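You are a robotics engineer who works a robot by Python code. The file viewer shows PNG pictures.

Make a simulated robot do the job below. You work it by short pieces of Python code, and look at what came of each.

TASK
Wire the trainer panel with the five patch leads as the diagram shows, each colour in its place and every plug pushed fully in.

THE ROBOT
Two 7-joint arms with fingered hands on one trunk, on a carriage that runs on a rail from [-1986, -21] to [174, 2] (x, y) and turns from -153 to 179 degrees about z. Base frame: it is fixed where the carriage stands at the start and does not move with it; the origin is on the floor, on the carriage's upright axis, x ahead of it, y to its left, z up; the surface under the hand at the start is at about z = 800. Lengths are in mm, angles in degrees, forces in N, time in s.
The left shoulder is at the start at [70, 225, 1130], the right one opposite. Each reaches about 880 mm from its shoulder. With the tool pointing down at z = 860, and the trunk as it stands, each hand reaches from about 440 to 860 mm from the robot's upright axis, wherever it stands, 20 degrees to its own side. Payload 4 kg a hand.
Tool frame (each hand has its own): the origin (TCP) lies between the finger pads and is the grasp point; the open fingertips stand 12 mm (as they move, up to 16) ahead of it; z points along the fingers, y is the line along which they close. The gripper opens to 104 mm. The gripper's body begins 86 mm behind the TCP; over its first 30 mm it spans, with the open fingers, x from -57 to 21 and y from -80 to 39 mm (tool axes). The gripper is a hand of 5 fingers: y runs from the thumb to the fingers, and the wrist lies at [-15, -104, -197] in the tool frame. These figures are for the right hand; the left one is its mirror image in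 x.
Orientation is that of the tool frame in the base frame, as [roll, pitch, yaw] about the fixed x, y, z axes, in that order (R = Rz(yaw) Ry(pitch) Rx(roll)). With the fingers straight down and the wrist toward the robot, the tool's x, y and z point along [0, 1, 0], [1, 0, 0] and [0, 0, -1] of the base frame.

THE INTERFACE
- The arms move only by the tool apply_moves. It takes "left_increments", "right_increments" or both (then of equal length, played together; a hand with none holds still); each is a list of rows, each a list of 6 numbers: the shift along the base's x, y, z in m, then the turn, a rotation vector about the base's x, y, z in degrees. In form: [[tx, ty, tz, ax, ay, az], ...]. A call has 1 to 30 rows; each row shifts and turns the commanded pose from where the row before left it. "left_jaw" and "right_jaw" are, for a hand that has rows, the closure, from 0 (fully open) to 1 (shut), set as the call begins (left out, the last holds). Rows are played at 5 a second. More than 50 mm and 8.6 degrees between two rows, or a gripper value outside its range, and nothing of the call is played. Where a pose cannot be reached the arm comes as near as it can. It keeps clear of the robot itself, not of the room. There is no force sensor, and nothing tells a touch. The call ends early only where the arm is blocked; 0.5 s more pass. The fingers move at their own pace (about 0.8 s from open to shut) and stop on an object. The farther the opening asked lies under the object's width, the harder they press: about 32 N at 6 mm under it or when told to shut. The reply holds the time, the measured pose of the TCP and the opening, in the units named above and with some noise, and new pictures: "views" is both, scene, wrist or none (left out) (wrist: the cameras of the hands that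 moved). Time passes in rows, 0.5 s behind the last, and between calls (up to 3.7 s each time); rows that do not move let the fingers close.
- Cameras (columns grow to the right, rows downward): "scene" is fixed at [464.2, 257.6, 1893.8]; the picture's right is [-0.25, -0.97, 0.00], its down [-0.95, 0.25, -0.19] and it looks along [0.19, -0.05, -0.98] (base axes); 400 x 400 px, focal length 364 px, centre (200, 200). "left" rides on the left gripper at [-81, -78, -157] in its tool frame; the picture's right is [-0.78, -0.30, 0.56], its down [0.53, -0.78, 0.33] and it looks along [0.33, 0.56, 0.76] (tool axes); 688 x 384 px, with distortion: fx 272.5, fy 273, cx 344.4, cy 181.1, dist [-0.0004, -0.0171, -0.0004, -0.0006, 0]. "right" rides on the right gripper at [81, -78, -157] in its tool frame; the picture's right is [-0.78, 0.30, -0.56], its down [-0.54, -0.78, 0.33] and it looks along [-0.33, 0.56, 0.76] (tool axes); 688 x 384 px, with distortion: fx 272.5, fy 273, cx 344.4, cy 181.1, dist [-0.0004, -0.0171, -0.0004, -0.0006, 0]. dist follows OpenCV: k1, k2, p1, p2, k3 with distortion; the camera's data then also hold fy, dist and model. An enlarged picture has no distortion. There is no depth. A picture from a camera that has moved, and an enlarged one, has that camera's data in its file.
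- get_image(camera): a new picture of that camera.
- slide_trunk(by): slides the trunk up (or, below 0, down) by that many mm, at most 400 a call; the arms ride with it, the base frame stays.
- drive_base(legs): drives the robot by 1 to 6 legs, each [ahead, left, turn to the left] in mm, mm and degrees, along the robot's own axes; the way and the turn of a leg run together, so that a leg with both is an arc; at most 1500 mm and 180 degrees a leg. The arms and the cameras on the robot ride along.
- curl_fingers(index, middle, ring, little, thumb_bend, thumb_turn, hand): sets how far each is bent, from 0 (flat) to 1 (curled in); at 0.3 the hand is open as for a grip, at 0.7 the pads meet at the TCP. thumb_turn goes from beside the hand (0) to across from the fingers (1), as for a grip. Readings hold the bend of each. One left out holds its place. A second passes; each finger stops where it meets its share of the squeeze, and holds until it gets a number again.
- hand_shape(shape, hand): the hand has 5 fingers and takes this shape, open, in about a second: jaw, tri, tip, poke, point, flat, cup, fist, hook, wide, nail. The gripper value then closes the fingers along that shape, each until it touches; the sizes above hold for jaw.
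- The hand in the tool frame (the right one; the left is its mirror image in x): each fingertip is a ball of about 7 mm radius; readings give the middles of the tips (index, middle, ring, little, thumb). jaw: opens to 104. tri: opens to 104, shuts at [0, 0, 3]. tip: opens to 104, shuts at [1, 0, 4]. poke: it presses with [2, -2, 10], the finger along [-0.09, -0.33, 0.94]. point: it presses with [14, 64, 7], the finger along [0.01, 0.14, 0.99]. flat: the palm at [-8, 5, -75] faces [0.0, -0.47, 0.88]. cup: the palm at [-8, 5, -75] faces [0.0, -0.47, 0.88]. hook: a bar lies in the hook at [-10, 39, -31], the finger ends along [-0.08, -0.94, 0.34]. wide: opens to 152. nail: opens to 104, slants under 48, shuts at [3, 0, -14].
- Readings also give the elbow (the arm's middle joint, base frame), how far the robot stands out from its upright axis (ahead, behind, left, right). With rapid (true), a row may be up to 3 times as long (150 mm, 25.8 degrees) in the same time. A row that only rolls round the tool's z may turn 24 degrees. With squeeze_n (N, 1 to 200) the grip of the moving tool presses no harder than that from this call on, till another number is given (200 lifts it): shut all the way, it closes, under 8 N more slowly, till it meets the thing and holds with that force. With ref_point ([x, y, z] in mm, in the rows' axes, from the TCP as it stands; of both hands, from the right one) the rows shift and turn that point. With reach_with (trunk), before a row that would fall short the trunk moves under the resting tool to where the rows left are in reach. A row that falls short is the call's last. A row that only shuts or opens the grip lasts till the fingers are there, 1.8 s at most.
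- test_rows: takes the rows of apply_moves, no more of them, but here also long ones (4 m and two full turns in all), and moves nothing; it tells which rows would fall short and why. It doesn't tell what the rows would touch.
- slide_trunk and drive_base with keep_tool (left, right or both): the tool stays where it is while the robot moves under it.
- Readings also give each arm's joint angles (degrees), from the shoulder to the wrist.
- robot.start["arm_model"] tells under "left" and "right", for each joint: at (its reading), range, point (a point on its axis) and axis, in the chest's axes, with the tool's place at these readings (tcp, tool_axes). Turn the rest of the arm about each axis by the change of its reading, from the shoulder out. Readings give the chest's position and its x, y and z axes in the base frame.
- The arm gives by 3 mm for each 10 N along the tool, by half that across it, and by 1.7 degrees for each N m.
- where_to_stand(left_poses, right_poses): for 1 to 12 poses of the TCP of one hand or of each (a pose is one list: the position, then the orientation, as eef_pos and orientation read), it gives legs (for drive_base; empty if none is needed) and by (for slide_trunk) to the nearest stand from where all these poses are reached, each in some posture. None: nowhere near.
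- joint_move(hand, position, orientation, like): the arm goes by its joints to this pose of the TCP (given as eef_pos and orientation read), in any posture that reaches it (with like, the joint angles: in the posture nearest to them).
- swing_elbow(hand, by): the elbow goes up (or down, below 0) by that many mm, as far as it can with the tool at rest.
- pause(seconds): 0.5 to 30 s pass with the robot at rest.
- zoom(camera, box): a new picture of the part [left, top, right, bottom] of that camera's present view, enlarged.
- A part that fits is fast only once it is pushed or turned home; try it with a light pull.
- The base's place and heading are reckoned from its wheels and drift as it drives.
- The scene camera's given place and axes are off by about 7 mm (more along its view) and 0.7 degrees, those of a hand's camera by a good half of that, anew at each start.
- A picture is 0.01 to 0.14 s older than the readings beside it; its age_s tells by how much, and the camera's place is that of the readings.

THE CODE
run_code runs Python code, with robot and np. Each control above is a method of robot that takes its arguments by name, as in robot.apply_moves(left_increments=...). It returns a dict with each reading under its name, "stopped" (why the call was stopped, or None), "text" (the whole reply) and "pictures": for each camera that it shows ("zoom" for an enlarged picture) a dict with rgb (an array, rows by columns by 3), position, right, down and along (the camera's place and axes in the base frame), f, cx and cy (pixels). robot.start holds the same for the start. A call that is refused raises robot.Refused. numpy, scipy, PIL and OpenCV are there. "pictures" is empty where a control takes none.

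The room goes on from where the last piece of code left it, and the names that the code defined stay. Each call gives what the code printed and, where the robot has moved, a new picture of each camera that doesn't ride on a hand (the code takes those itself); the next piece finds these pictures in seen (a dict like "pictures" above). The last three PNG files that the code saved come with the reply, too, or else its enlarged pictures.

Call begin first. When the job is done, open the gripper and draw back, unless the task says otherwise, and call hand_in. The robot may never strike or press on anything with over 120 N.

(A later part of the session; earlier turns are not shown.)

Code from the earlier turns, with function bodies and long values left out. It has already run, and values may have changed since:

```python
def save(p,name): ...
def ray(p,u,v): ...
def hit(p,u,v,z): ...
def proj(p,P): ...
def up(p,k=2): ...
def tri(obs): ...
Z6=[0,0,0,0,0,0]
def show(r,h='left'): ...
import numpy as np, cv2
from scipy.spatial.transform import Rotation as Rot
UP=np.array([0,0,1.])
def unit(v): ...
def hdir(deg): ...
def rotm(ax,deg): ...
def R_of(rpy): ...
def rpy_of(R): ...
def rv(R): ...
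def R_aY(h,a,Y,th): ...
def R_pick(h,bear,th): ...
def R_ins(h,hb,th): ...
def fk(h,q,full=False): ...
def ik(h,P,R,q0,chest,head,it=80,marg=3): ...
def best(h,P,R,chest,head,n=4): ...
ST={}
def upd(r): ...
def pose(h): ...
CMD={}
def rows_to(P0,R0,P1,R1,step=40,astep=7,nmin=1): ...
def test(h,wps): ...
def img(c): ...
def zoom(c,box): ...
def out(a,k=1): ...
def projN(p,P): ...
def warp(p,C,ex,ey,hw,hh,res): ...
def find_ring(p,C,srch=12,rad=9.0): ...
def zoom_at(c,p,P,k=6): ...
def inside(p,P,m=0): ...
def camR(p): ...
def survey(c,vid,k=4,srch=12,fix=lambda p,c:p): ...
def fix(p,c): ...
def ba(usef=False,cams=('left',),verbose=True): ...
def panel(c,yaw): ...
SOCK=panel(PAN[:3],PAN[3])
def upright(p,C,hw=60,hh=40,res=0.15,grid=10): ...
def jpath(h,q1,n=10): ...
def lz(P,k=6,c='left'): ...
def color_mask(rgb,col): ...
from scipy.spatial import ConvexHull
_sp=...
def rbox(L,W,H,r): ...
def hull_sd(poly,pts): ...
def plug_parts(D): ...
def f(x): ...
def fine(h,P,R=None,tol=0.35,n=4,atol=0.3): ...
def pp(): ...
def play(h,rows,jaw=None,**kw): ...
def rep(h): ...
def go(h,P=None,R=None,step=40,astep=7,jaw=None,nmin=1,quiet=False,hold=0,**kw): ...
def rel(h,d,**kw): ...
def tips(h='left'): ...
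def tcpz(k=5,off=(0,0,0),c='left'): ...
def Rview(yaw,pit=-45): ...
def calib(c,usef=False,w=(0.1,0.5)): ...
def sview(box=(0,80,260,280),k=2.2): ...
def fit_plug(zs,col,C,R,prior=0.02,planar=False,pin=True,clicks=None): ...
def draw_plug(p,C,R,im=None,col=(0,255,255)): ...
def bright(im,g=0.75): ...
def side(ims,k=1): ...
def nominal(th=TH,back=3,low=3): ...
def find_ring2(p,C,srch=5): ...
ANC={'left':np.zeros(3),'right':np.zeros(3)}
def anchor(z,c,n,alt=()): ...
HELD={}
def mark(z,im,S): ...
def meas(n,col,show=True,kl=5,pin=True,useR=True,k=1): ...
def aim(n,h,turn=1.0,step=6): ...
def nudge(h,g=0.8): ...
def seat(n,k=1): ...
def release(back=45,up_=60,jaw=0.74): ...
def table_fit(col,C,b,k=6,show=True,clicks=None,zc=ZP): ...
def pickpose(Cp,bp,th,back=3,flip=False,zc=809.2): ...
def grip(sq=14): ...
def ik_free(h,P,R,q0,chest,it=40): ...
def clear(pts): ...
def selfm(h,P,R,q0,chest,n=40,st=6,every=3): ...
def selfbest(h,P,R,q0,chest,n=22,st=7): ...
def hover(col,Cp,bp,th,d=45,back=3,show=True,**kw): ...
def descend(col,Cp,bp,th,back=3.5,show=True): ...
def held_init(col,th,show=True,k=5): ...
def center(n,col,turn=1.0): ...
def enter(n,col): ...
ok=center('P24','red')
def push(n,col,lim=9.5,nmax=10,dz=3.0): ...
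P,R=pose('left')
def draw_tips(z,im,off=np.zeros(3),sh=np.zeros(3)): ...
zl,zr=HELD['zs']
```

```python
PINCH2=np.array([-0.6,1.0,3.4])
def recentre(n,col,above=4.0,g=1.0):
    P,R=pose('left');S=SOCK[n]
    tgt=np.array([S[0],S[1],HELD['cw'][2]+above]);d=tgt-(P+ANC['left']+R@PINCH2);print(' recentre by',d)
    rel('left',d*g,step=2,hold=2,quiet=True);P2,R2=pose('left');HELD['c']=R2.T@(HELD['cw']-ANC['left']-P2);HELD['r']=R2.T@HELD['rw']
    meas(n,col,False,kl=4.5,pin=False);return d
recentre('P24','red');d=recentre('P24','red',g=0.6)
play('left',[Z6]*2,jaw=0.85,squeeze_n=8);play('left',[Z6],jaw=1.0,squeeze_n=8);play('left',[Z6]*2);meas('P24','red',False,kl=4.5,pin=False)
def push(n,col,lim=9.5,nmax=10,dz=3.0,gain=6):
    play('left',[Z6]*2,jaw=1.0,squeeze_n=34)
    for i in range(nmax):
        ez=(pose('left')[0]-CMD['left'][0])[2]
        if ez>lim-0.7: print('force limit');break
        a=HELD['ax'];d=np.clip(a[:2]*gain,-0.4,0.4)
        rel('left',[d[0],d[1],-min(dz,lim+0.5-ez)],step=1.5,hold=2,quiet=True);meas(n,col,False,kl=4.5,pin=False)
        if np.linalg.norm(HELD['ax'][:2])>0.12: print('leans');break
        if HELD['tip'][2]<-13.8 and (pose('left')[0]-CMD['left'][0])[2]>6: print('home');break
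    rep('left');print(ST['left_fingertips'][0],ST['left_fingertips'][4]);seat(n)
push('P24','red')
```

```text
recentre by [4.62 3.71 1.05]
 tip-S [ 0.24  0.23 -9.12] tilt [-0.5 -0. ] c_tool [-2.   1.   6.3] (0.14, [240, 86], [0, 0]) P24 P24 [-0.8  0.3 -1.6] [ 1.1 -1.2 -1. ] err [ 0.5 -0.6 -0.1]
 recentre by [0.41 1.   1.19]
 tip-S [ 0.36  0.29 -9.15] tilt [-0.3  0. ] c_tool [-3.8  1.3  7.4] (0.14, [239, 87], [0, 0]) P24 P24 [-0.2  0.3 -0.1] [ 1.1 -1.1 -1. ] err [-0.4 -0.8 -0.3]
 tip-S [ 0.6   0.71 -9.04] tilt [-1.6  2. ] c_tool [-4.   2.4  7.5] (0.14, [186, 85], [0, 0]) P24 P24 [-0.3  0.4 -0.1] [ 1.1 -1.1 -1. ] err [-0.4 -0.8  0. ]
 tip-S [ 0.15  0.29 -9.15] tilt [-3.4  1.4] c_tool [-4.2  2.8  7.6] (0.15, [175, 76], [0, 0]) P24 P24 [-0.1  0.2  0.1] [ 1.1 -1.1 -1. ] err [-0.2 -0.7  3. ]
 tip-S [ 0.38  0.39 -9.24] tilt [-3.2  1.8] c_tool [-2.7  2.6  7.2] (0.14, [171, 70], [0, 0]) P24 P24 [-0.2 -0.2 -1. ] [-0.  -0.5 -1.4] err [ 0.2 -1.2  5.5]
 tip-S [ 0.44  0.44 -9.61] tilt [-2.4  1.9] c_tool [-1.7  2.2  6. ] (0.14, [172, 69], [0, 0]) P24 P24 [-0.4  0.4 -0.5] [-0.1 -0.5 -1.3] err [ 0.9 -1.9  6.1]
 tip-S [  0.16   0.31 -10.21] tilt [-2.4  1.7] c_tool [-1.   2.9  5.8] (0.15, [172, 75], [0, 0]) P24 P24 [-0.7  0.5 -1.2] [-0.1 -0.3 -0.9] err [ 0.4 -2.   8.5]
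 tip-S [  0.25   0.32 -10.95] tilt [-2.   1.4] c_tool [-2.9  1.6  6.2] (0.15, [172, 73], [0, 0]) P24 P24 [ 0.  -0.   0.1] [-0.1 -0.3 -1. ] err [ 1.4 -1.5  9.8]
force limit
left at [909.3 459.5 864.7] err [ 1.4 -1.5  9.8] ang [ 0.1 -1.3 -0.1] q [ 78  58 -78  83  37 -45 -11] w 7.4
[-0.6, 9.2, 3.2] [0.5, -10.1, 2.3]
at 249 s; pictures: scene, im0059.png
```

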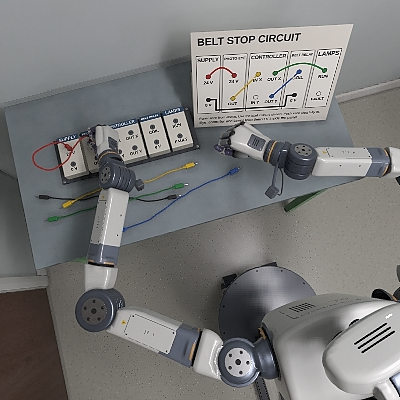

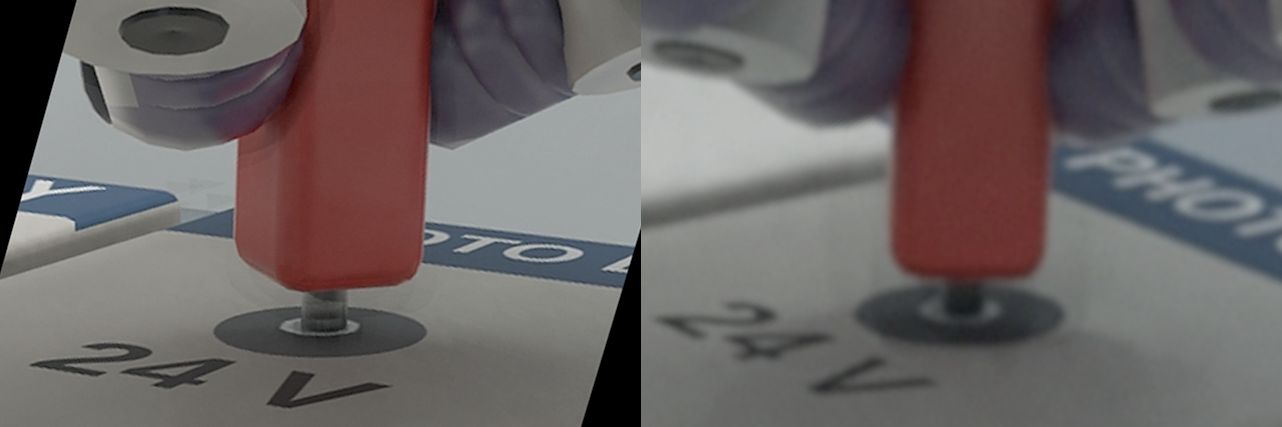

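```python
rel('left',[-1.2,0.8,0],step=1,hold=2);meas('P24','red',False,kl=4.5,pin=False)
if HELD['tip'][2]>-13.5:
    rel('left',[-0.5,0.4,-1.2],step=1,hold=2);meas('P24','red',False,kl=4.5,pin=False)
seat('P24');print(ST['left_fingertips'][0],ST['left_fingertips'][4])
```

```text
left at [908.5 459.9 864.9] err [ 1.8 -1.9 10. ] ang [ 0.  -1.3 -0. ] q [ 78  58 -78  83  37 -45 -11] w 7.5
 tip-S [  0.07   0.25 -11.  ] tilt [-1.6  1.7] c_tool [-1.1  2.   5.4] (0.15, [166, 76], [0, 0]) P24 P24 [-0.1 -0.8 -2.1] [-0.  -0.3 -0.9] err [ 1.8 -1.9 10. ]
left at [908.4 460.8 861.5] err [ 2.2 -1.4  7.8] ang [ 0.  -1.  -0.1] q [ 78  58 -78  83  37 -45 -11] w 7.5
 tip-S [ -2.24  -3.39 -15.17] tilt [0.6 1.1] c_tool [-4.8  1.8  1.5] (0.17, [175, 62], [0, 0]) None POUT [-0.1 -0.8 -2.1] [-0.4 -0.2 -1.1] err [ 2.2 -1.4  7.8]
[-0.6, 9.2, 3.2] [0.8, -10.3, 1.9]
at 251 s; pictures: scene, im0060.png
```

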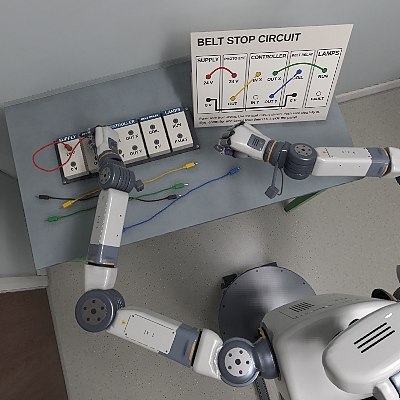

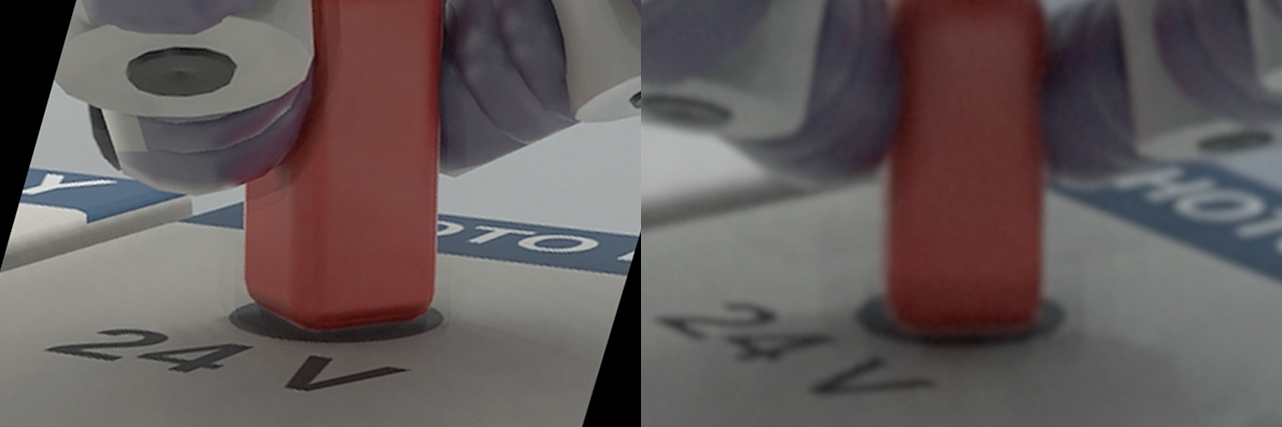

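```python
def finish(n,extra=1.5):
    rel('left',[0,0,-extra],step=1,hold=2)
    P,R=pose('left');C=CMD['left'][0];go('left',[C[0],C[1],P[2]+1.5],step=2,hold=2)
    play('left',[Z6]*4,jaw=0.76);seat(n)
def retreat(back=45,up_=60):
    R=CMD['left'][1];h=unit(R[:,2]*[1,1,0])
    rel('left',-h*back*0.5+[0,0,6],step=6,quiet=True);rel('left',-h*back*0.5+[0,0,15],step=10,quiet=True);rel('left',-h*15+[0,0,up_],step=20)
finish('P24');retreat()
go('right',[720,-20,1000],Rview(45,-30))
go('left',[700,640,1020],R_pick('left',-90,15))
ps=sview((10,90,250,260));out(img('left'),2)
```

```text
left at [908.3 460.8 861.3] err [ 2.1 -1.4  9.1] ang [ 0.1 -1.1 -0.1] q [ 78  58 -78  83  37 -45 -11] w 7.5
left at [907.5 461.1 863.1] err [ 1.3 -1.1  0.3] ang [ 0.  -0.3 -0.1] q [ 79  58 -78  83  38 -46 -12] w 7.5
left at [873.4 413.  942.9] err [ 1.2  0.2 -0.9] ang [ 0.  -0.5 -0. ] q [ 87  60 -76  95  42 -60 -11] w 28.4
right at [718.6 -21.2 999.5] err [-1.4 -1.2 -0.5] ang [ 0.4  0.3 -0.1] q [105  48 -89 119  63 -39  46] w 0.1
left at [ 701.6  640.8 1020.4] err [1.6 0.8 0.4] ang [0.2 0.  0.4] q [ 98  71 -56  48  90 -92 -17] w 28.4
at 263 s; pictures: scene, im0061.png, im0062.png, im0063.png
```

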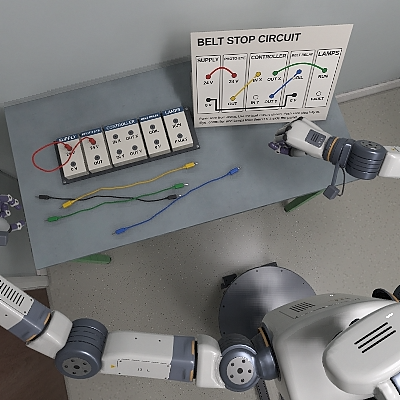

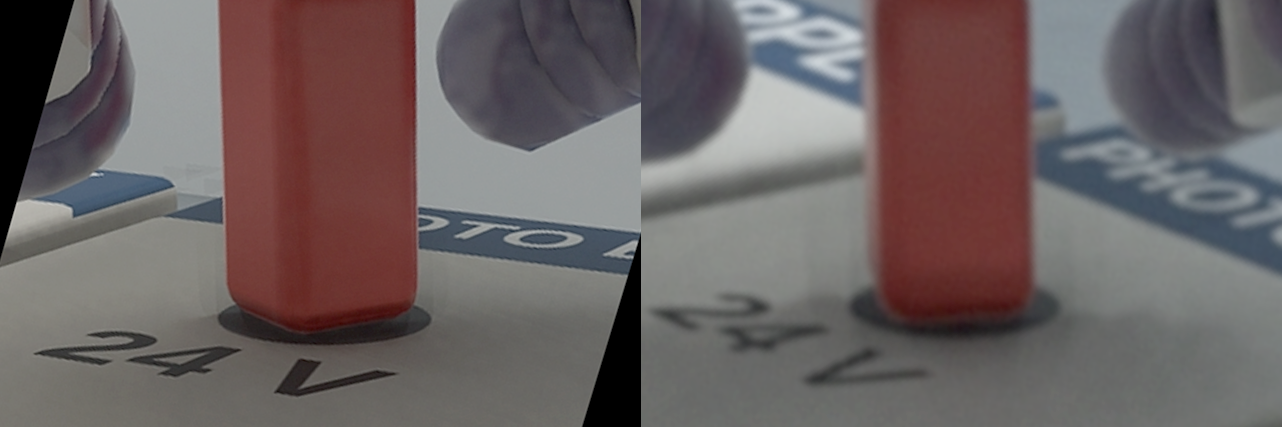

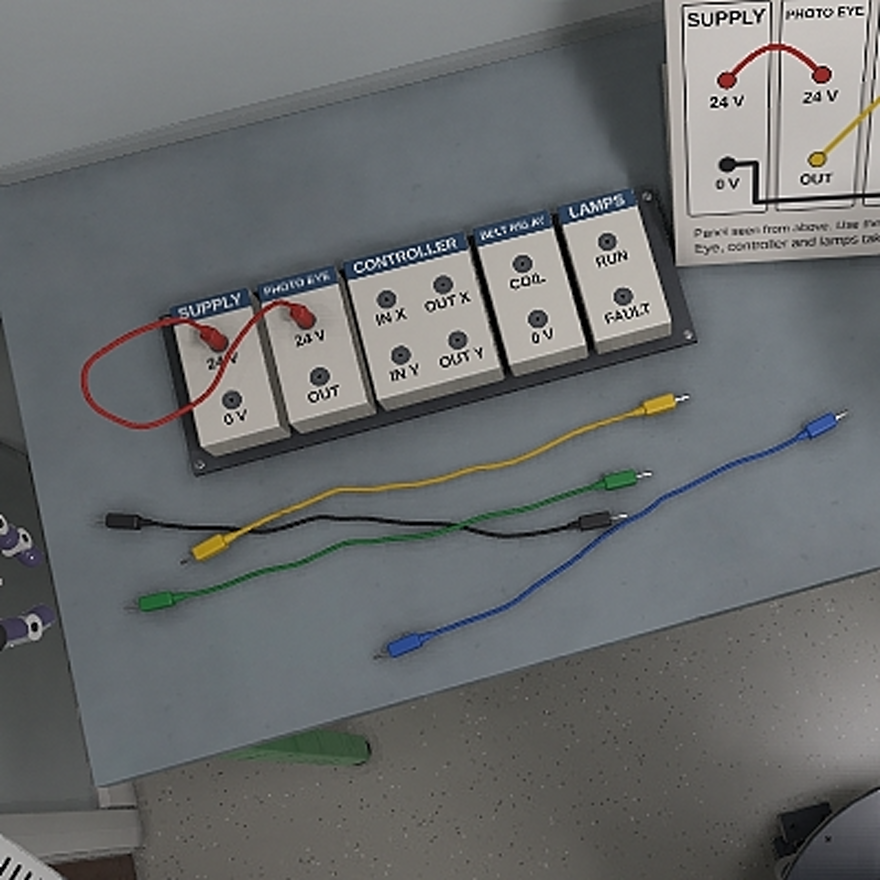

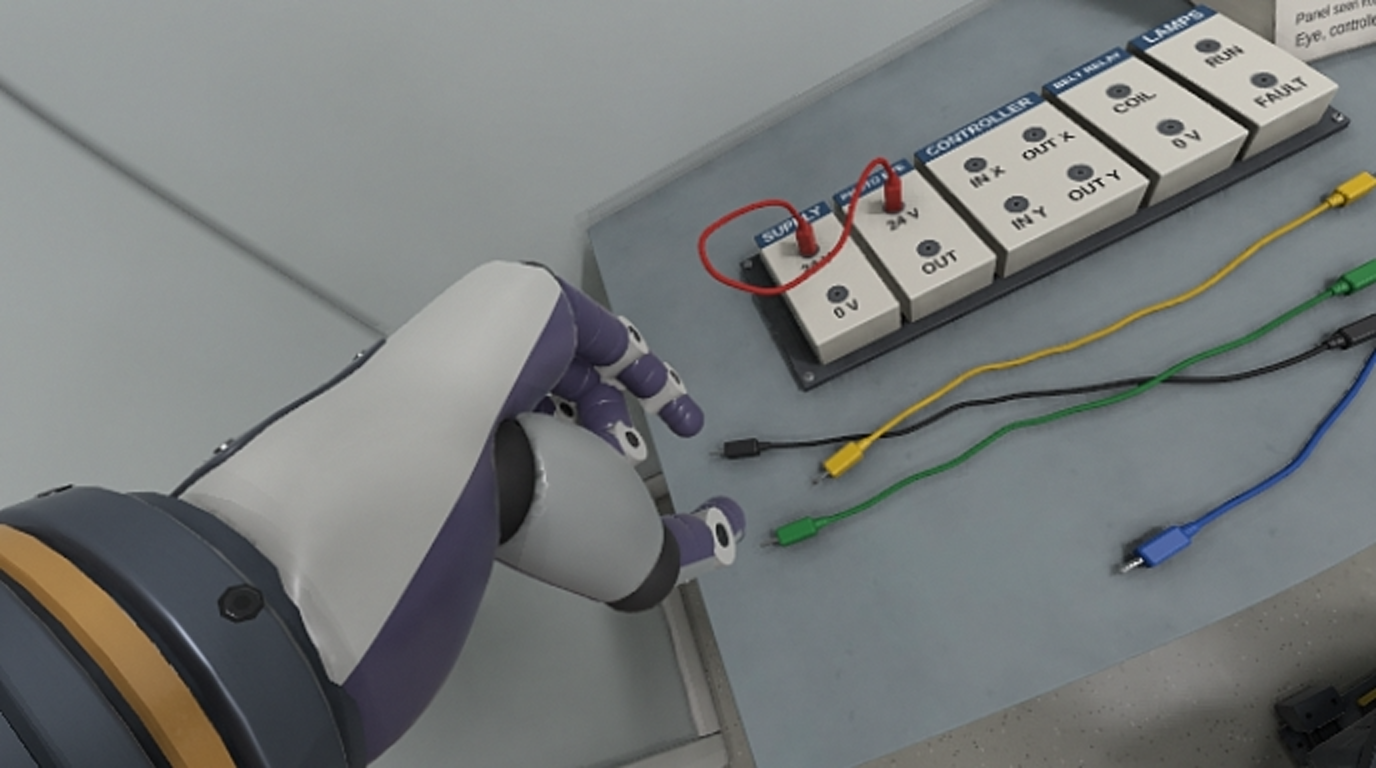

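```python
def sp(u,v,z=808,k=2.2): return hit(ps,u/k,v/k,z)
PL0=dict(yR=(660,403,689,397),yL=(208,547,181,562),gR=(620,479,651,474),gL=(156,600,126,608),kR=(597,521,627,517),kL=(123,521,96,521),bR=(820,425,847,413),bL=(404,645,376,657))
EST={}
for k,(u,v,u2,v2) in PL0.items():
    c=sp(u,v);t=sp(u2,v2,806);b=np.degrees(np.arctan2(*(t-c)[[1,0]]));EST[k]=(c,b);print(k,c,round(b))
print('block near top edge',sp(600,344,842),sp(668,327,842),'plate',sp(696,341,806),sp(196,474,806),'far edge',sp(632,190,842))
go('left',[740,420,1000],R_pick('left',-90,25))
go('left',[750,260,930],R_pick('left',-88,40),jaw=0.76)
Cp,bp=table_fit('yellow',*EST['yR'],k=4)
```

```text
yR [777.25 196.26 808.  ] -92
yL [755.3  586.97 808.  ] 104
gR [722.44 245.43 808.  ] -95
gL [723.16 636.43 808.  ] 89
kR [692.87 272.84 808.  ] -96
kL [794.98 650.11 808.  ] 74
bR [723.66  71.25 808.  ] -80
bL [634.31 449.78 808.  ] 98
block near top edge [829.01 232.98 842.  ] [828.65 175.11 842.  ] plate [822.82 152.35 806.  ] [819.13 585.   806.  ] far edge [953.5  172.98 842.  ]
left at [ 739.6  419.4 1000.8] err [-0.4 -0.6  0.8] ang [0.2 0.2 0.2] q [ 82  74 -54  87  98 -76  21] w 28.4
left at [750.3 258.7 930.1] err [ 0.3 -1.3  0.1] ang [0.2 0.2 0.1] q [ 70  70 -57 105  93 -54  48] w 28.4
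yellow [775.69 197.61 806.3 ] -87.6 (0.15, [123], [16])
at 266 s; pictures: scene, im0064.png
```

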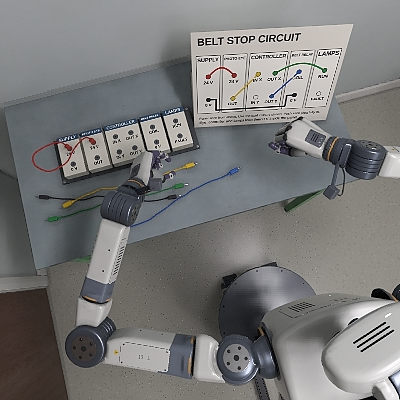

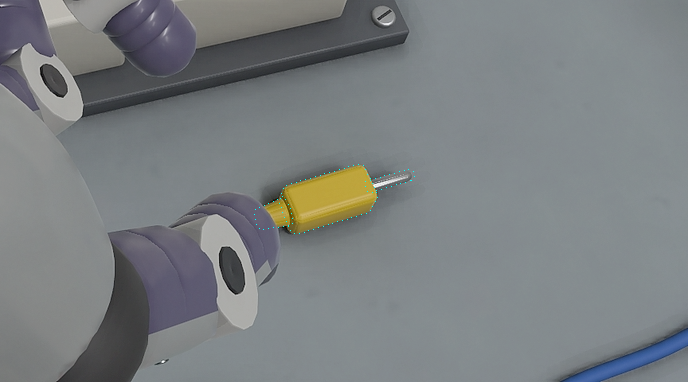

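```python
PINCH=np.array([0,0.7,3.3]);TH=43
Cp,bp=hover('yellow',Cp,bp,TH,45,show=False)
Cp,bp=descend('yellow',Cp,bp,TH,back=3,show=False)
rel('left',[0,0,-0.7],step=2,hold=1);print(tips())
z=tcpz(2.5);out(bright(z['rgb']))
grip(16)
rel('left',[-3,0,30],step=8,hold=1);print(ST['left_fingertips'])
held_init('yellow',TH)
```

```text
left at [756.  212.9 851. ] err [-0.1 -0.3 -0.2] ang [ 0.4 -0.1  0.1] q [ 61  67 -61 108  82 -41  54] w 28.4
yellow [776.46 196.3  806.3 ] -87.5 (0.11, [205], [18])
yellow [775.77 197.26 806.3 ] -87.5 (0.13, [242], [21])
left at [774.4 202.2 810.6] err [-0.3 -0.4 -1. ] ang [ 0.4 -0.1  0. ] q [ 61  63 -65 103  80 -37  53] w 23.0
(array([786.98, 200.73, 810.04]), array([760.47, 200.26, 809.75])) [35.8, -8.7, -64.2]
left at [774.4 202.4 811. ] err [-0.3 -0.2  0.1] ang [0.4 0.  0.1] q [ 61  63 -65 103  80 -38  53] w 27.2
(array([793.5 , 200.7 , 807.92]), array([753.95, 198.63, 809.54]))
closed 14.2 (array([785.31, 200.02, 808.11]), array([761.43, 199.13, 809.  ]))
left at [772.  202.9 849.9] err [ 0.3  0.3 -0. ] ang [ 0.4 -0.1  0. ] q [ 64  64 -63 105  82 -42  55] w 11.8
[[-0.4, 10.8, 3.5], [7.9, -1.1, -58.1], [24.7, -3.6, -64.5], [37.1, -5.3, -69.8], [-1.6, -12.1, 2.2]]
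held [0.77 3.14 9.47] theta 44.7 side 1.3 (0.12, [154], [20])
at 278 s; pictures: scene, im0065.png, im0066.png
```

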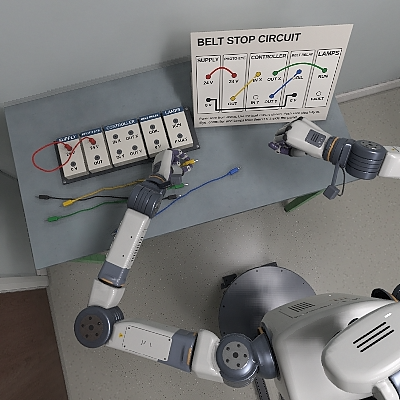

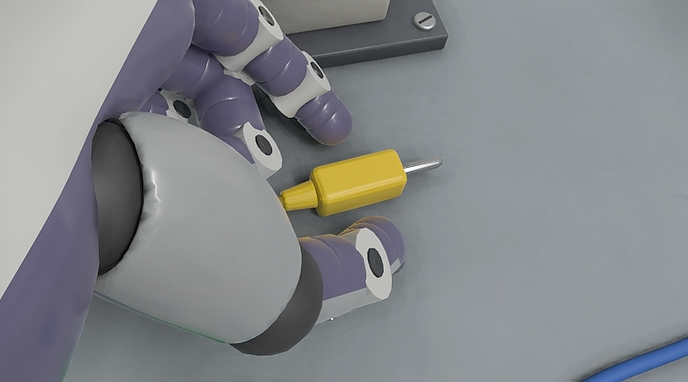

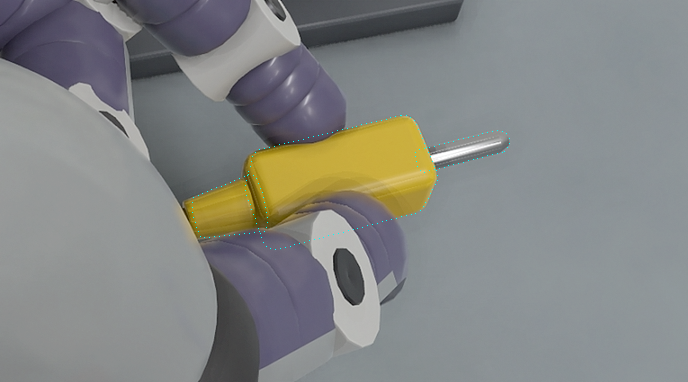

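```python
play('left',[Z6],jaw=1.0,squeeze_n=20)
Rh=R_pick('left',-90,40)
path=[((750,260,950),Rh),((730,350,1060),Rh),((720,430,1150),Rh),((710,440,1240),Rh),((680,320,1240),Rh)]
print(test('left',path))
go('right',[690,-40,1010],Rview(55,-50))
for P,R in path[:4]: go('left',P,R,step=15,astep=4)
upd(robot.pause(seconds=2))
pr=fix(img('right'),'right');out(pr,1.5);held_init('yellow',TH,False)
```

```text
every row is in reach
left fingertips at the last pose, as now bent (base frame): [[690.0, 317.0, 1239.0], [678.0, 363.0, 1279.0], [676.0, 381.0, 1274.0], [675.0, 393.0, 1270.0], [668.0, 318.0, 1239.0]]
right at [ 689.4  -39.9 1009.4] err [-0.6  0.1 -0.6] ang [0.3 0.4 0. ] q [ 89  61 -82 126  45 -14  49] w 0.1
left at [750.8 261.1 949.6] err [ 0.8  1.1 -0.4] ang [-0.1 -0.2  0.2] q [ 75  70 -58 103  97 -56  44] w 11.2
left at [ 730.8  350.1 1060. ] err [0.8 0.1 0. ] ang [-0.1 -0.3  0.3] q [ 85  71 -50  89 107 -76  34] w 11.2
left at [ 721.2  430.  1149.6] err [ 1.2  0.  -0.4] ang [-0.1 -0.3  0.2] q [100  65 -48  67 104 -95  25] w 12.1
left at [ 711.4  440.8 1240.3] err [1.4 0.8 0.3] ang [-0.1 -0.2  0.1] q [ 117   53  -49   47   95 -107   22] w 11.3
held [-3.47  1.07  5.97] theta 38.8 side 1.5 (0.13, [154], [28])
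at 291 s; pictures: scene, im0067.png
```

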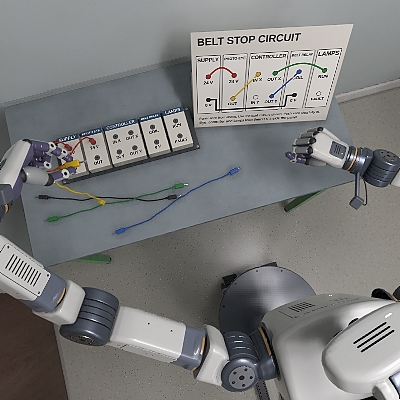

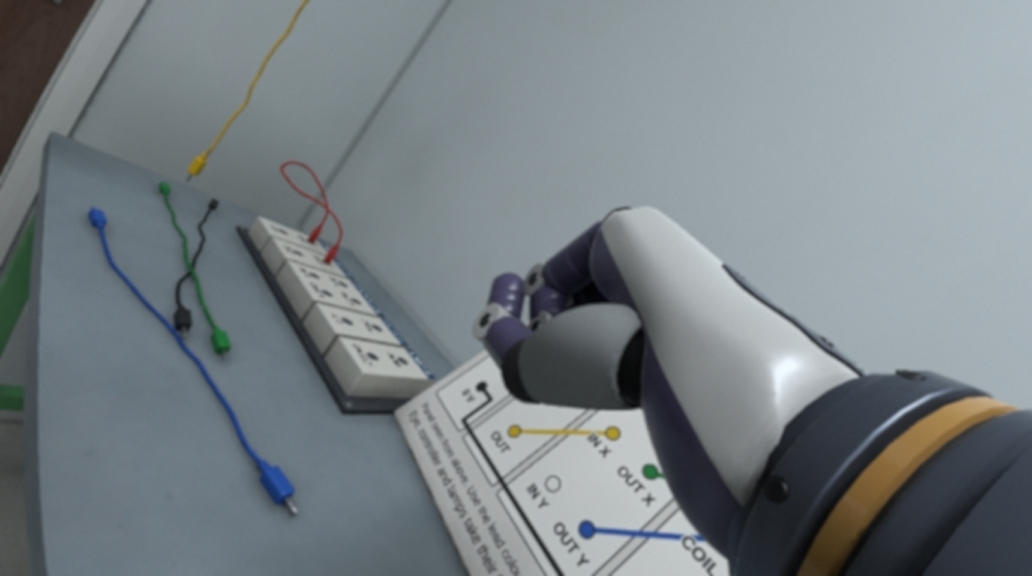

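```python
sS=fix(seen['scene'],'scene')
X,e=tri([(sS,102.5,202),(pr,197/1.5,165/1.5)]);OFF=X-pose('left')[0];print(X,e,OFF)
def lay(T,b,off,Rh):
    tipP=np.array([T[0],T[1],800])+28*hdir(b);P0=tipP+[0,0,28+12]-off;D=-hdir(b)
    go('left',P0+[0,0,15],Rh,step=8,hold=10)
    go('left',P0-[0,0,10],Rh,step=5,quiet=True)
    go('left',P0-[0,0,30]+D*35,Rh,step=6,quiet=True)
    go('left',P0-[0,0,75]+D*75,Rh,step=8,hold=2)
lay((688,410),-120,OFF,Rh)
pr=fix(img('right'),'right');out(pr,1.5)
```

```text
[699.15 462.96 908.59] [9.54, 9.54] [ -11.95   21.96 -331.31]
left at [ 685.3  363.5 1185.2] err [-0.6 -0.3 -1.1] ang [-0.1 -0.3  0.3] q [104  64 -47  79 105 -95  39] w 11.0
left at [ 722.7  427.5 1096. ] err [-0.7 -1.2 -0.3] ang [-0.1 -0.3  0.3] q [ 91  70 -48  74 108 -87  24] w 12.1
at 305 s; pictures: scene, im0068.png
```

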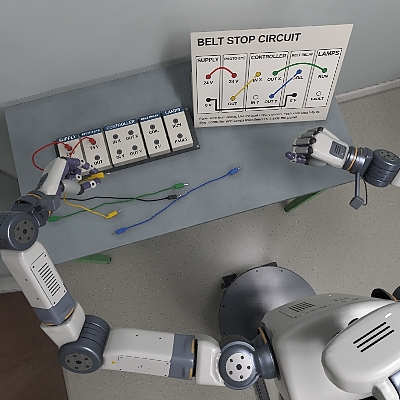

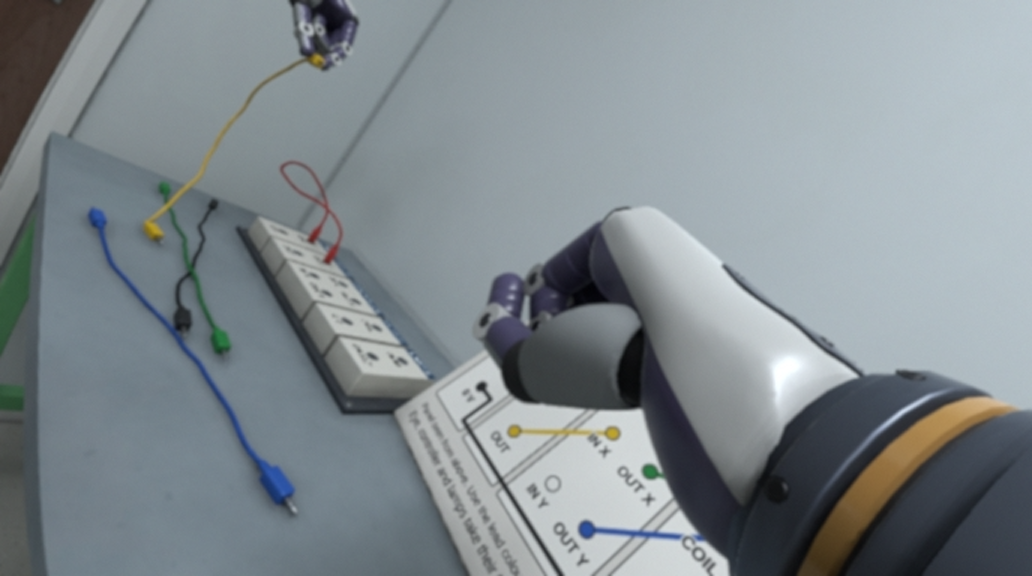

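```python
S=SOCK['INX']
path=[((780,410,1030),R_pick('left',-95,25)),((840,390,970),R_ins('left',70,70)),(S+[-8,-8,75],R_ins('left',50,42))]
print(test('left',path+[(S+[0,0,15],R_ins('left',50,36))]))
for P,R in path: go('left',P,R,step=12,astep=5)
RV=((770,85,935),Rview(48,-40))
go('right',*RV,hold=2)
meas('INX','yellow',kl=4)
out(img('right'),1.5)
```

```text
every row is in reach
left fingertips at the last pose, as now bent (base frame): [[921.0, 389.0, 855.0], [884.0, 363.0, 898.0], [885.0, 367.0, 916.0], [886.0, 370.0, 928.0], [904.0, 402.0, 855.0]]
left at [ 779.6  410.1 1031.1] err [-0.4  0.1  1.1] ang [-0.  -0.   0.3] q [ 89  62 -53  72  96 -84  14] w 11.4
left at [839.6 390.8 970.6] err [-0.4  0.8  0.6] ang [ 0.2 -0.2  0.1] q [ 88  54 -63  84  64 -79  -2] w 11.8
left at [903.  385.1 917.3] err [-1.  -0.5  0.5] ang [-0.3 -0.3  0.3] q [ 79  54 -68  87  47 -56 -19] w 11.8
right at [771.1  85.1 932.6] err [ 1.1  0.1 -2.4] ang [ 0.1  0.2 -0.2] q [ 83  31 -80 108  32 -34  55] w 0.1
 tip-S [-5.41 -6.23 39.43] tilt [-6.8 -7. ] c_tool [ 0.1  1.7 11.5] (0.18, [123, 72], [18, 18]) INX INX [-0.4  0.2 -0.4] [-0.1 -0.3 -0.8] err [-0.6 -0.5  0. ]
at 315 s; pictures: scene, im0069.png, im0070.png
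```

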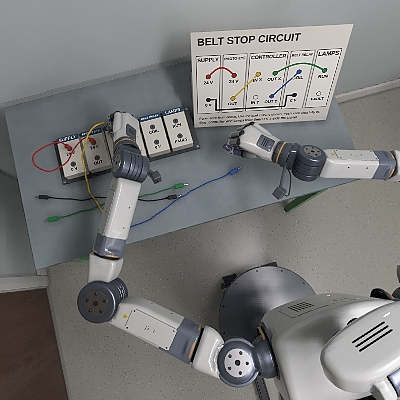

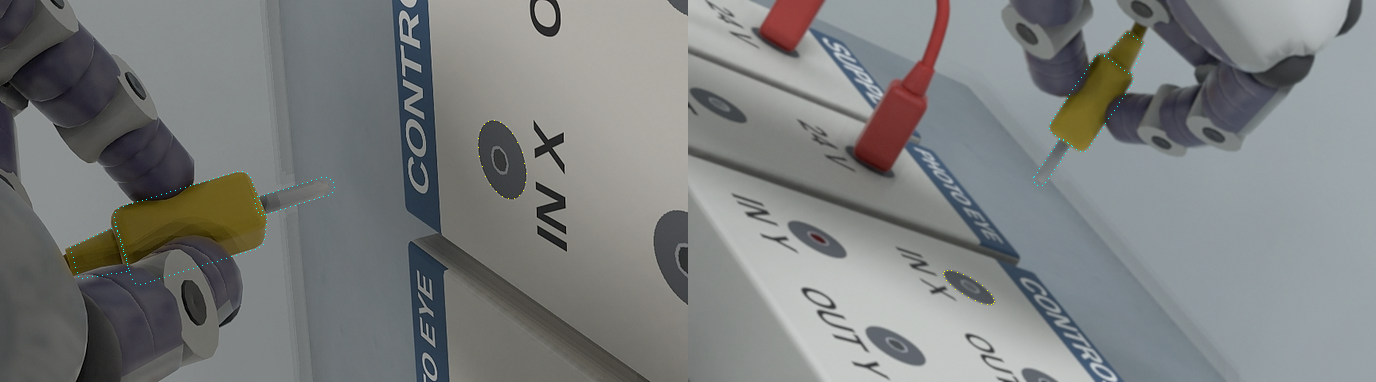

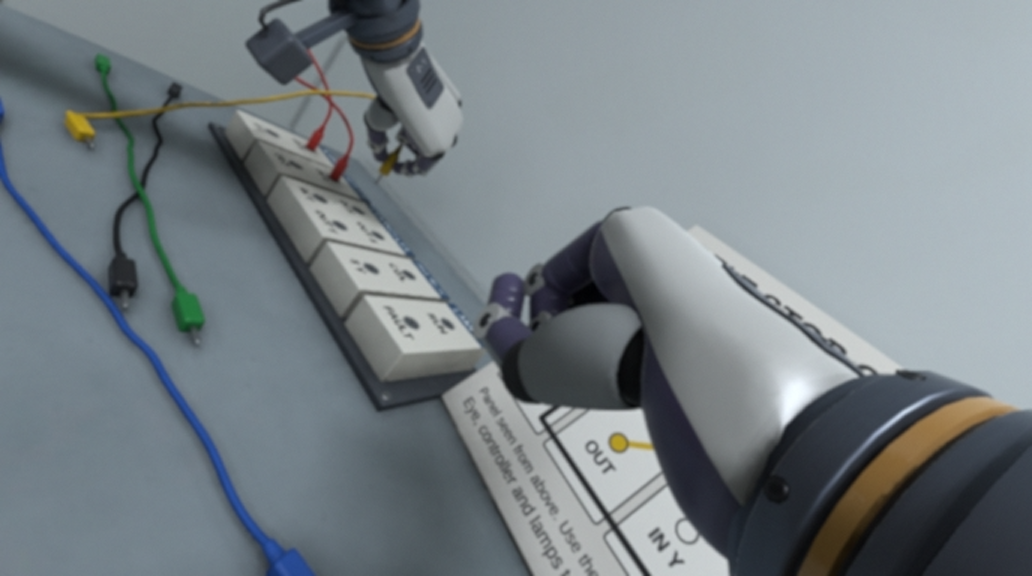

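```python
ok=center('INX','yellow');print(ok)
if ok: enter('INX','yellow')
rep('left')
```

```text
tip-S [-1.38 -1.75 12.38] tilt [-1.  -0.1] c_tool [ 0.5  2.5 10.6] (0.17, [150, 53], [21, 27]) INX INX [-0.3  0.  -0.9] [-0.1 -0.3 -0.8] err [-1.2 -0.6  0. ]
 tip-S [ 2.15 -2.27  2.83] tilt [ 3.4 -3.7] c_tool [-0.   2.2 10.2] (0.17, [182, 55], [20, 25]) INX INX [-0.4  0.1 -1.3] [-0.1 -0.2 -0.8] err [-0.2 -0.7  0.5]
 tip-S [ 0.1  -0.28  3.08] tilt [ 2.8 -3. ] c_tool [-0.3  2.5  9.4] (0.17, [180, 55], [19, 24]) INX INX [-0.2  0.2 -0.3] [-0.1 -0.2 -0.8] err [-0.4  0.1 -0.7]
True
 tip-S [ 0.84  0.31 -3.25] tilt [ 3.8 -1.9] c_tool [-2.2  3.  11.2] (0.15, [183, 56], [0, 0]) INX INX [-0.1  0.7  1.1] [-0.1 -0.3 -0.7] err [-1.  -0.6  1.7]
left at [903.4 389.8 873.1] err [-1.  -0.6  1.7] ang [-0.1  0.   0.3] q [ 74  56 -72  91  29 -50  -9] w 11.6
at 319 s; pictures: scene, im0071.png
```

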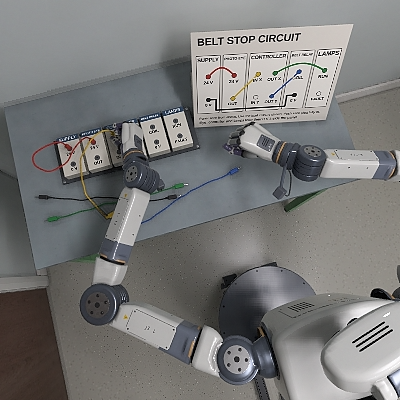

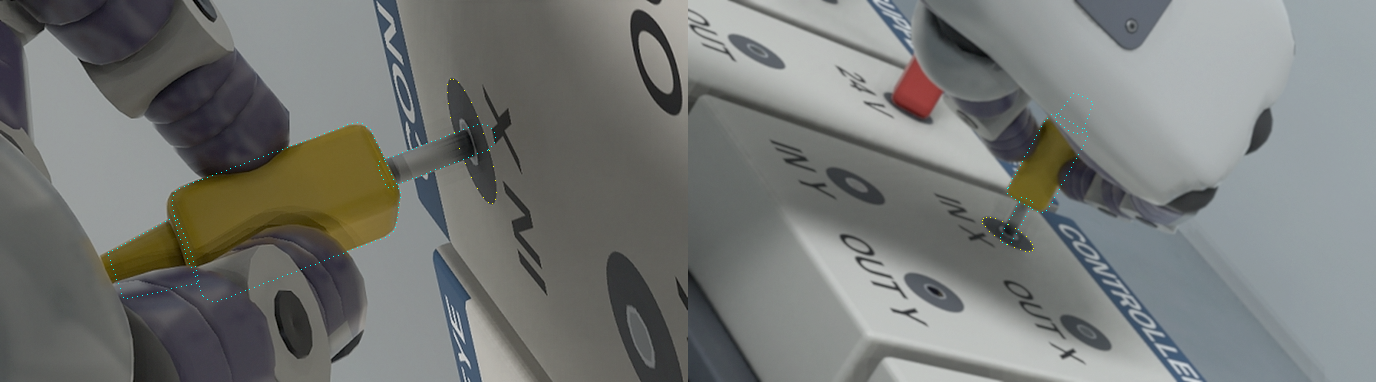

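```python
def upright_about_tip(g=0.9):
    P,R=pose('left');ax=HELD['ax'];w=np.cross(ax,-UP);Rc=Rot.from_rotvec(w*g).as_matrix()
    piv=HELD['cw']-ANC['left']+ax*(28+min(0,HELD['tip'][2])/2);C,Rm=CMD['left']
    go('left',C+(Rc-np.eye(3))@(P-piv),Rc@Rm,step=1.5,astep=1.5,hold=2,quiet=True)
def prepush(n,col):
    if np.linalg.norm(HELD['ax'][:2])>0.04: upright_about_tip();meas(n,col,False,kl=5,pin=False)
    play('left',[Z6]*2,jaw=1.0,squeeze_n=28)
    for i in range(5):
        ez=(pose('left')[0]-CMD['left'][0])[2]
        if HELD['tip'][2]<-7.8 or ez>6: break
        a=HELD['ax'];d=np.clip(a[:2]*8,-0.4,0.4)
        rel('left',[d[0],d[1],-3],step=1.5,hold=2,quiet=True);meas(n,col,False,kl=5,pin=False)
    return HELD['tip'][2]<-7
def regrip(n,col):
    P,R=pose('left');C=CMD['left'][0];go('left',[(C[0]+P[0])/2,(C[1]+P[1])/2,P[2]+0.5],step=2,hold=2,quiet=True)
    play('left',[Z6]*4,jaw=0.78);play('left',[Z6]*2);meas(n,col,False,kl=4.5,pin=False)
    d=recentre(n,col)
    P,R=pose('left');d=np.array([SOCK[n][0],SOCK[n][1],0])-(P+ANC['left']+R@PINCH2)*[1,1,0]
    if np.linalg.norm(d)>1.5: recentre(n,col,g=0.6)
    play('left',[Z6]*2,jaw=0.85,squeeze_n=8);play('left',[Z6],jaw=1.0,squeeze_n=8);play('left',[Z6]*2);meas(n,col,False,kl=4.5,pin=False)
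PINCH2=np.array([-0.6,1.6,3.8])
ok=prepush('INX','yellow');print(ok);seat('INX')
```

```text
tip-S [ 1.01  0.46 -3.58] tilt [-0.3 -0. ] c_tool [ 0.9  1.8 10.2] (0.16, [155, 61], [0, 0]) INX INX [-0.  -0.2 -0.6] [-0.1 -0.3 -0.8] err [-0.2 -1.  -0.1]
 tip-S [ 0.1   0.02 -4.72] tilt [-0.8  0. ] c_tool [ 1.1  2.1 10.1] (0.15, [144, 52], [0, 0]) INX INX [-0.4  0.5 -0.6] [ 1.1 -0.9  0.2] err [-0.7 -2.   1.5]
 tip-S [ 0.54  0.25 -8.11] tilt [0.1 0.4] c_tool [0.9 3.  9.5] (0.15, [139, 50], [0, 0]) INX INX [-0.1 -0.2 -1.1] [ 1.2 -0.9  0.1] err [-1.1 -0.1  1.5]
True
at 324 s; pictures: scene, im0072.png
```

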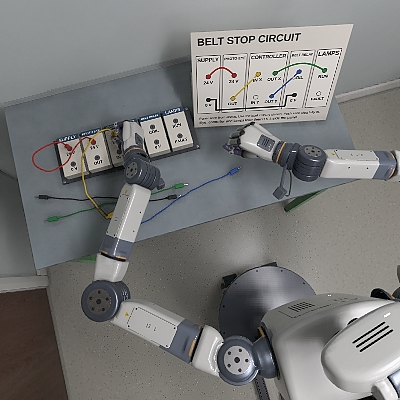

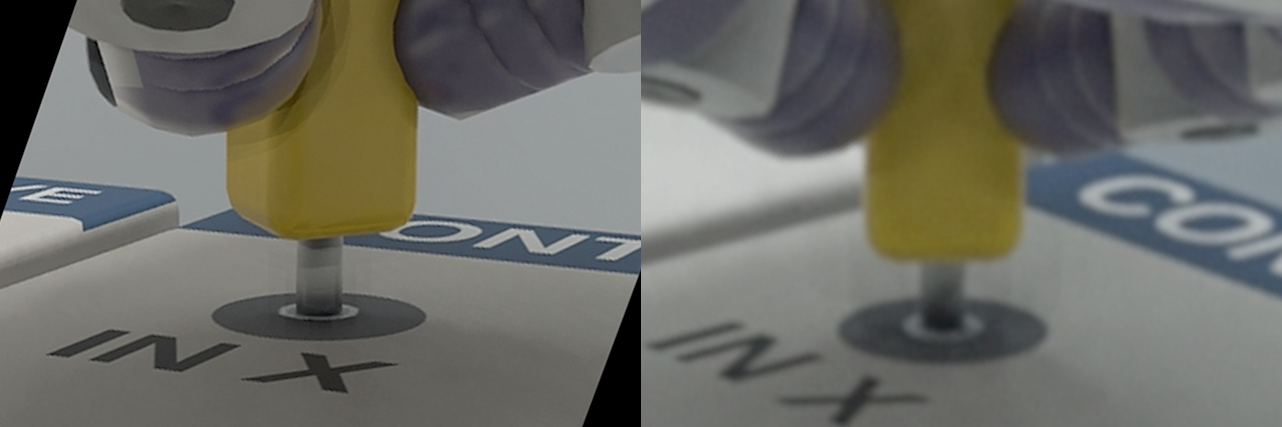

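```python
rel('left',[0,0,-3.5],step=1.5,hold=2,quiet=True);meas('INX','yellow',False,kl=5,pin=False)
regrip('INX','yellow')
def push(n,col,lim=11.5,nmax=10,dz=3.0,gain=12):
    play('left',[Z6]*2,jaw=1.0,squeeze_n=34);home=False
    for i in range(nmax):
        P=pose('left')[0];ez=(P-CMD['left'][0])[2];d0=HELD['tip'][2]
        if ez>lim-0.7: print('force limit');break
        a=HELD['ax'];d=np.clip(a[:2]*gain,-0.6,0.6)
        rel('left',[d[0],d[1],-min(dz,lim+0.5-ez)],step=1.5,hold=2,quiet=True);meas(n,col,False,kl=4.5,pin=False)
        if HELD['tip'][2]<-12.8: print('home');home=True;break
        if np.linalg.norm(HELD['ax'][:2])>0.12: print('leans');break
    rep('left');print(ST['left_fingertips'][0],ST['left_fingertips'][4]);return home
home=push('INX','yellow');seat('INX')
```

```text
tip-S [ 0.89  0.41 -8.8 ] tilt [0.4 1.6] c_tool [ 1.   2.1 10.3] (0.17, [146, 47], [0, 0]) INX INX [0.2 0.  0.7] [ 1.2 -0.9  0.2] err [-1.1 -2.   2.8]
 tip-S [ 1.4   0.77 -8.91] tilt [0.7 0.8] c_tool [ 3.1  1.2 10.9] (0.11, [221, 52], [0, 0]) INX INX [ 0.3 -1.  -0.8] [ 1.1 -0.8  0.2] err [-0.7 -1.  -0.5]
 recentre by [3.74 5.98 3.25]
 tip-S [ 1.3   0.74 -8.9 ] tilt [0.5 0.7] c_tool [-4.7  2.8  6.1] (0.11, [230, 60], [0, 0]) INX INX [-0.2 -0.1 -0.7] [ 1.2 -0.9  0.2] err [ 0.3 -0.7  0.2]
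 tip-S [ 1.98  1.17 -8.77] tilt [1.9 2.1] c_tool [-4.8  3.   6.2] (0.15, [195, 66], [0, 0]) INX INX [-0.2 -0.1 -0.8] [ 1.2 -0.9  0.2] err [ 0.2 -0.8  0.5]
 tip-S [ 0.81  0.59 -8.86] tilt [-2.4  1.8] c_tool [-4.9  4.4  5.6] (0.17, [181, 77], [0, 0]) INX INX [-0.3  0.1 -0.8] [ 1.1 -0.8  0.2] err [ 0.  -0.5  3.2]
 tip-S [ 0.88  0.76 -9.14] tilt [-1.9  2.2] c_tool [-4.2  4.6  5.4] (0.15, [178, 75], [0, 0]) INX INX [-0.3  0.  -1.2] [ 1.1 -0.8  0.3] err [ 0.1 -0.9  5.7]
 tip-S [  0.54   0.62 -10.25] tilt [-2.4  1.5] c_tool [-3.5  5.3  4. ] (0.16, [173, 75], [0, 0]) INX INX [-0.3 -0.2 -1.8] [-0.6  0.2 -0.7] err [0.3 0.3 6.8]
 tip-S [  0.14   0.34 -11.05] tilt [-2.6  1.3] c_tool [-3.5  3.7  6.2] (0.17, [179, 75], [0, 0]) INX INX [ 0.1 -0.6 -0.8] [-0.6  0.2 -0.7] err [ 0.1 -2.2  9.1]
 tip-S [ -1.44  -1.19 -14.59] tilt [-2.5  0.1] c_tool [-4.4  4.2  5.1] (0.16, [165, 75], [0, 0]) None INX [ 0.1 -0.6 -0.8] [-0.6  0.1 -0.8] err [-0.4 -2.1  8.6]
home
left at [907.4 394.1 862.5] err [-0.4 -2.1  8.6] ang [-0.2 -1.1 -0. ] q [ 74  54 -73  89  31 -51 -12] w 9.0
[-1.0, 12.3, 3.0] [0.5, -7.9, 0.8]
at 339 s; pictures: scene, im0073.png
```

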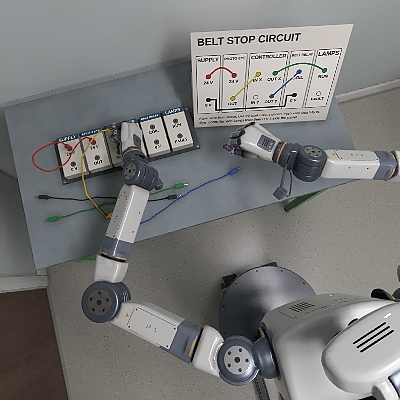

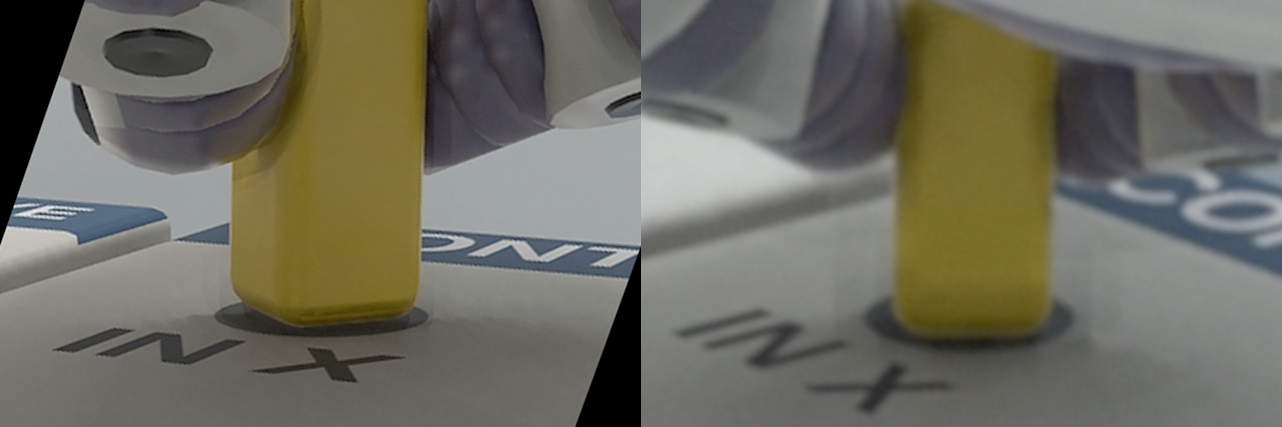

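```python
finish('INX',1.0);retreat()
go('right',[720,-20,1000],Rview(45,-30))
go('left',[740,340,1020],R_pick('left',-100,0))
go('left',[660,480,980],R_pick('left',-95,25))
p=fix(img('left'),'left');out(p,2)
```

```text
left at [907.7 394.1 862.2] err [-0.1 -2.1  9.3] ang [-0.2 -1.1  0.1] q [ 74  54 -73  89  31 -50 -12] w 9.0
left at [909.1 395.5 863.4] err [ 1.3 -0.7 -0.3] ang [-0.2 -0.4  0. ] q [ 75  55 -73  89  32 -51 -13] w 9.0
left at [869.7 349.2 945.6] err [-1.1  0.2  0.9] ang [-0.2 -0.3  0.1] q [ 83  54 -71  99  38 -66 -13] w 26.4
right at [719.7 -20.9 998.5] err [-0.3 -0.9 -1.5] ang [ 0.4  0.4 -0.3] q [ 99  48 -82 119  62 -43  44] w 0.1
left at [ 739.9  339.7 1020.2] err [-0.1 -0.3  0.2] ang [-0.  -0.2  0.3] q [ 87  61 -51  98  78 -92  23] w 26.4
left at [659.6 479.6 979. ] err [-0.4 -0.4 -1. ] ang [-0.1 -0.3  0.1] q [ 68  89 -44  89 113 -76   6] w 26.4
at 352 s; pictures: scene, im0074.png, im0075.png
```

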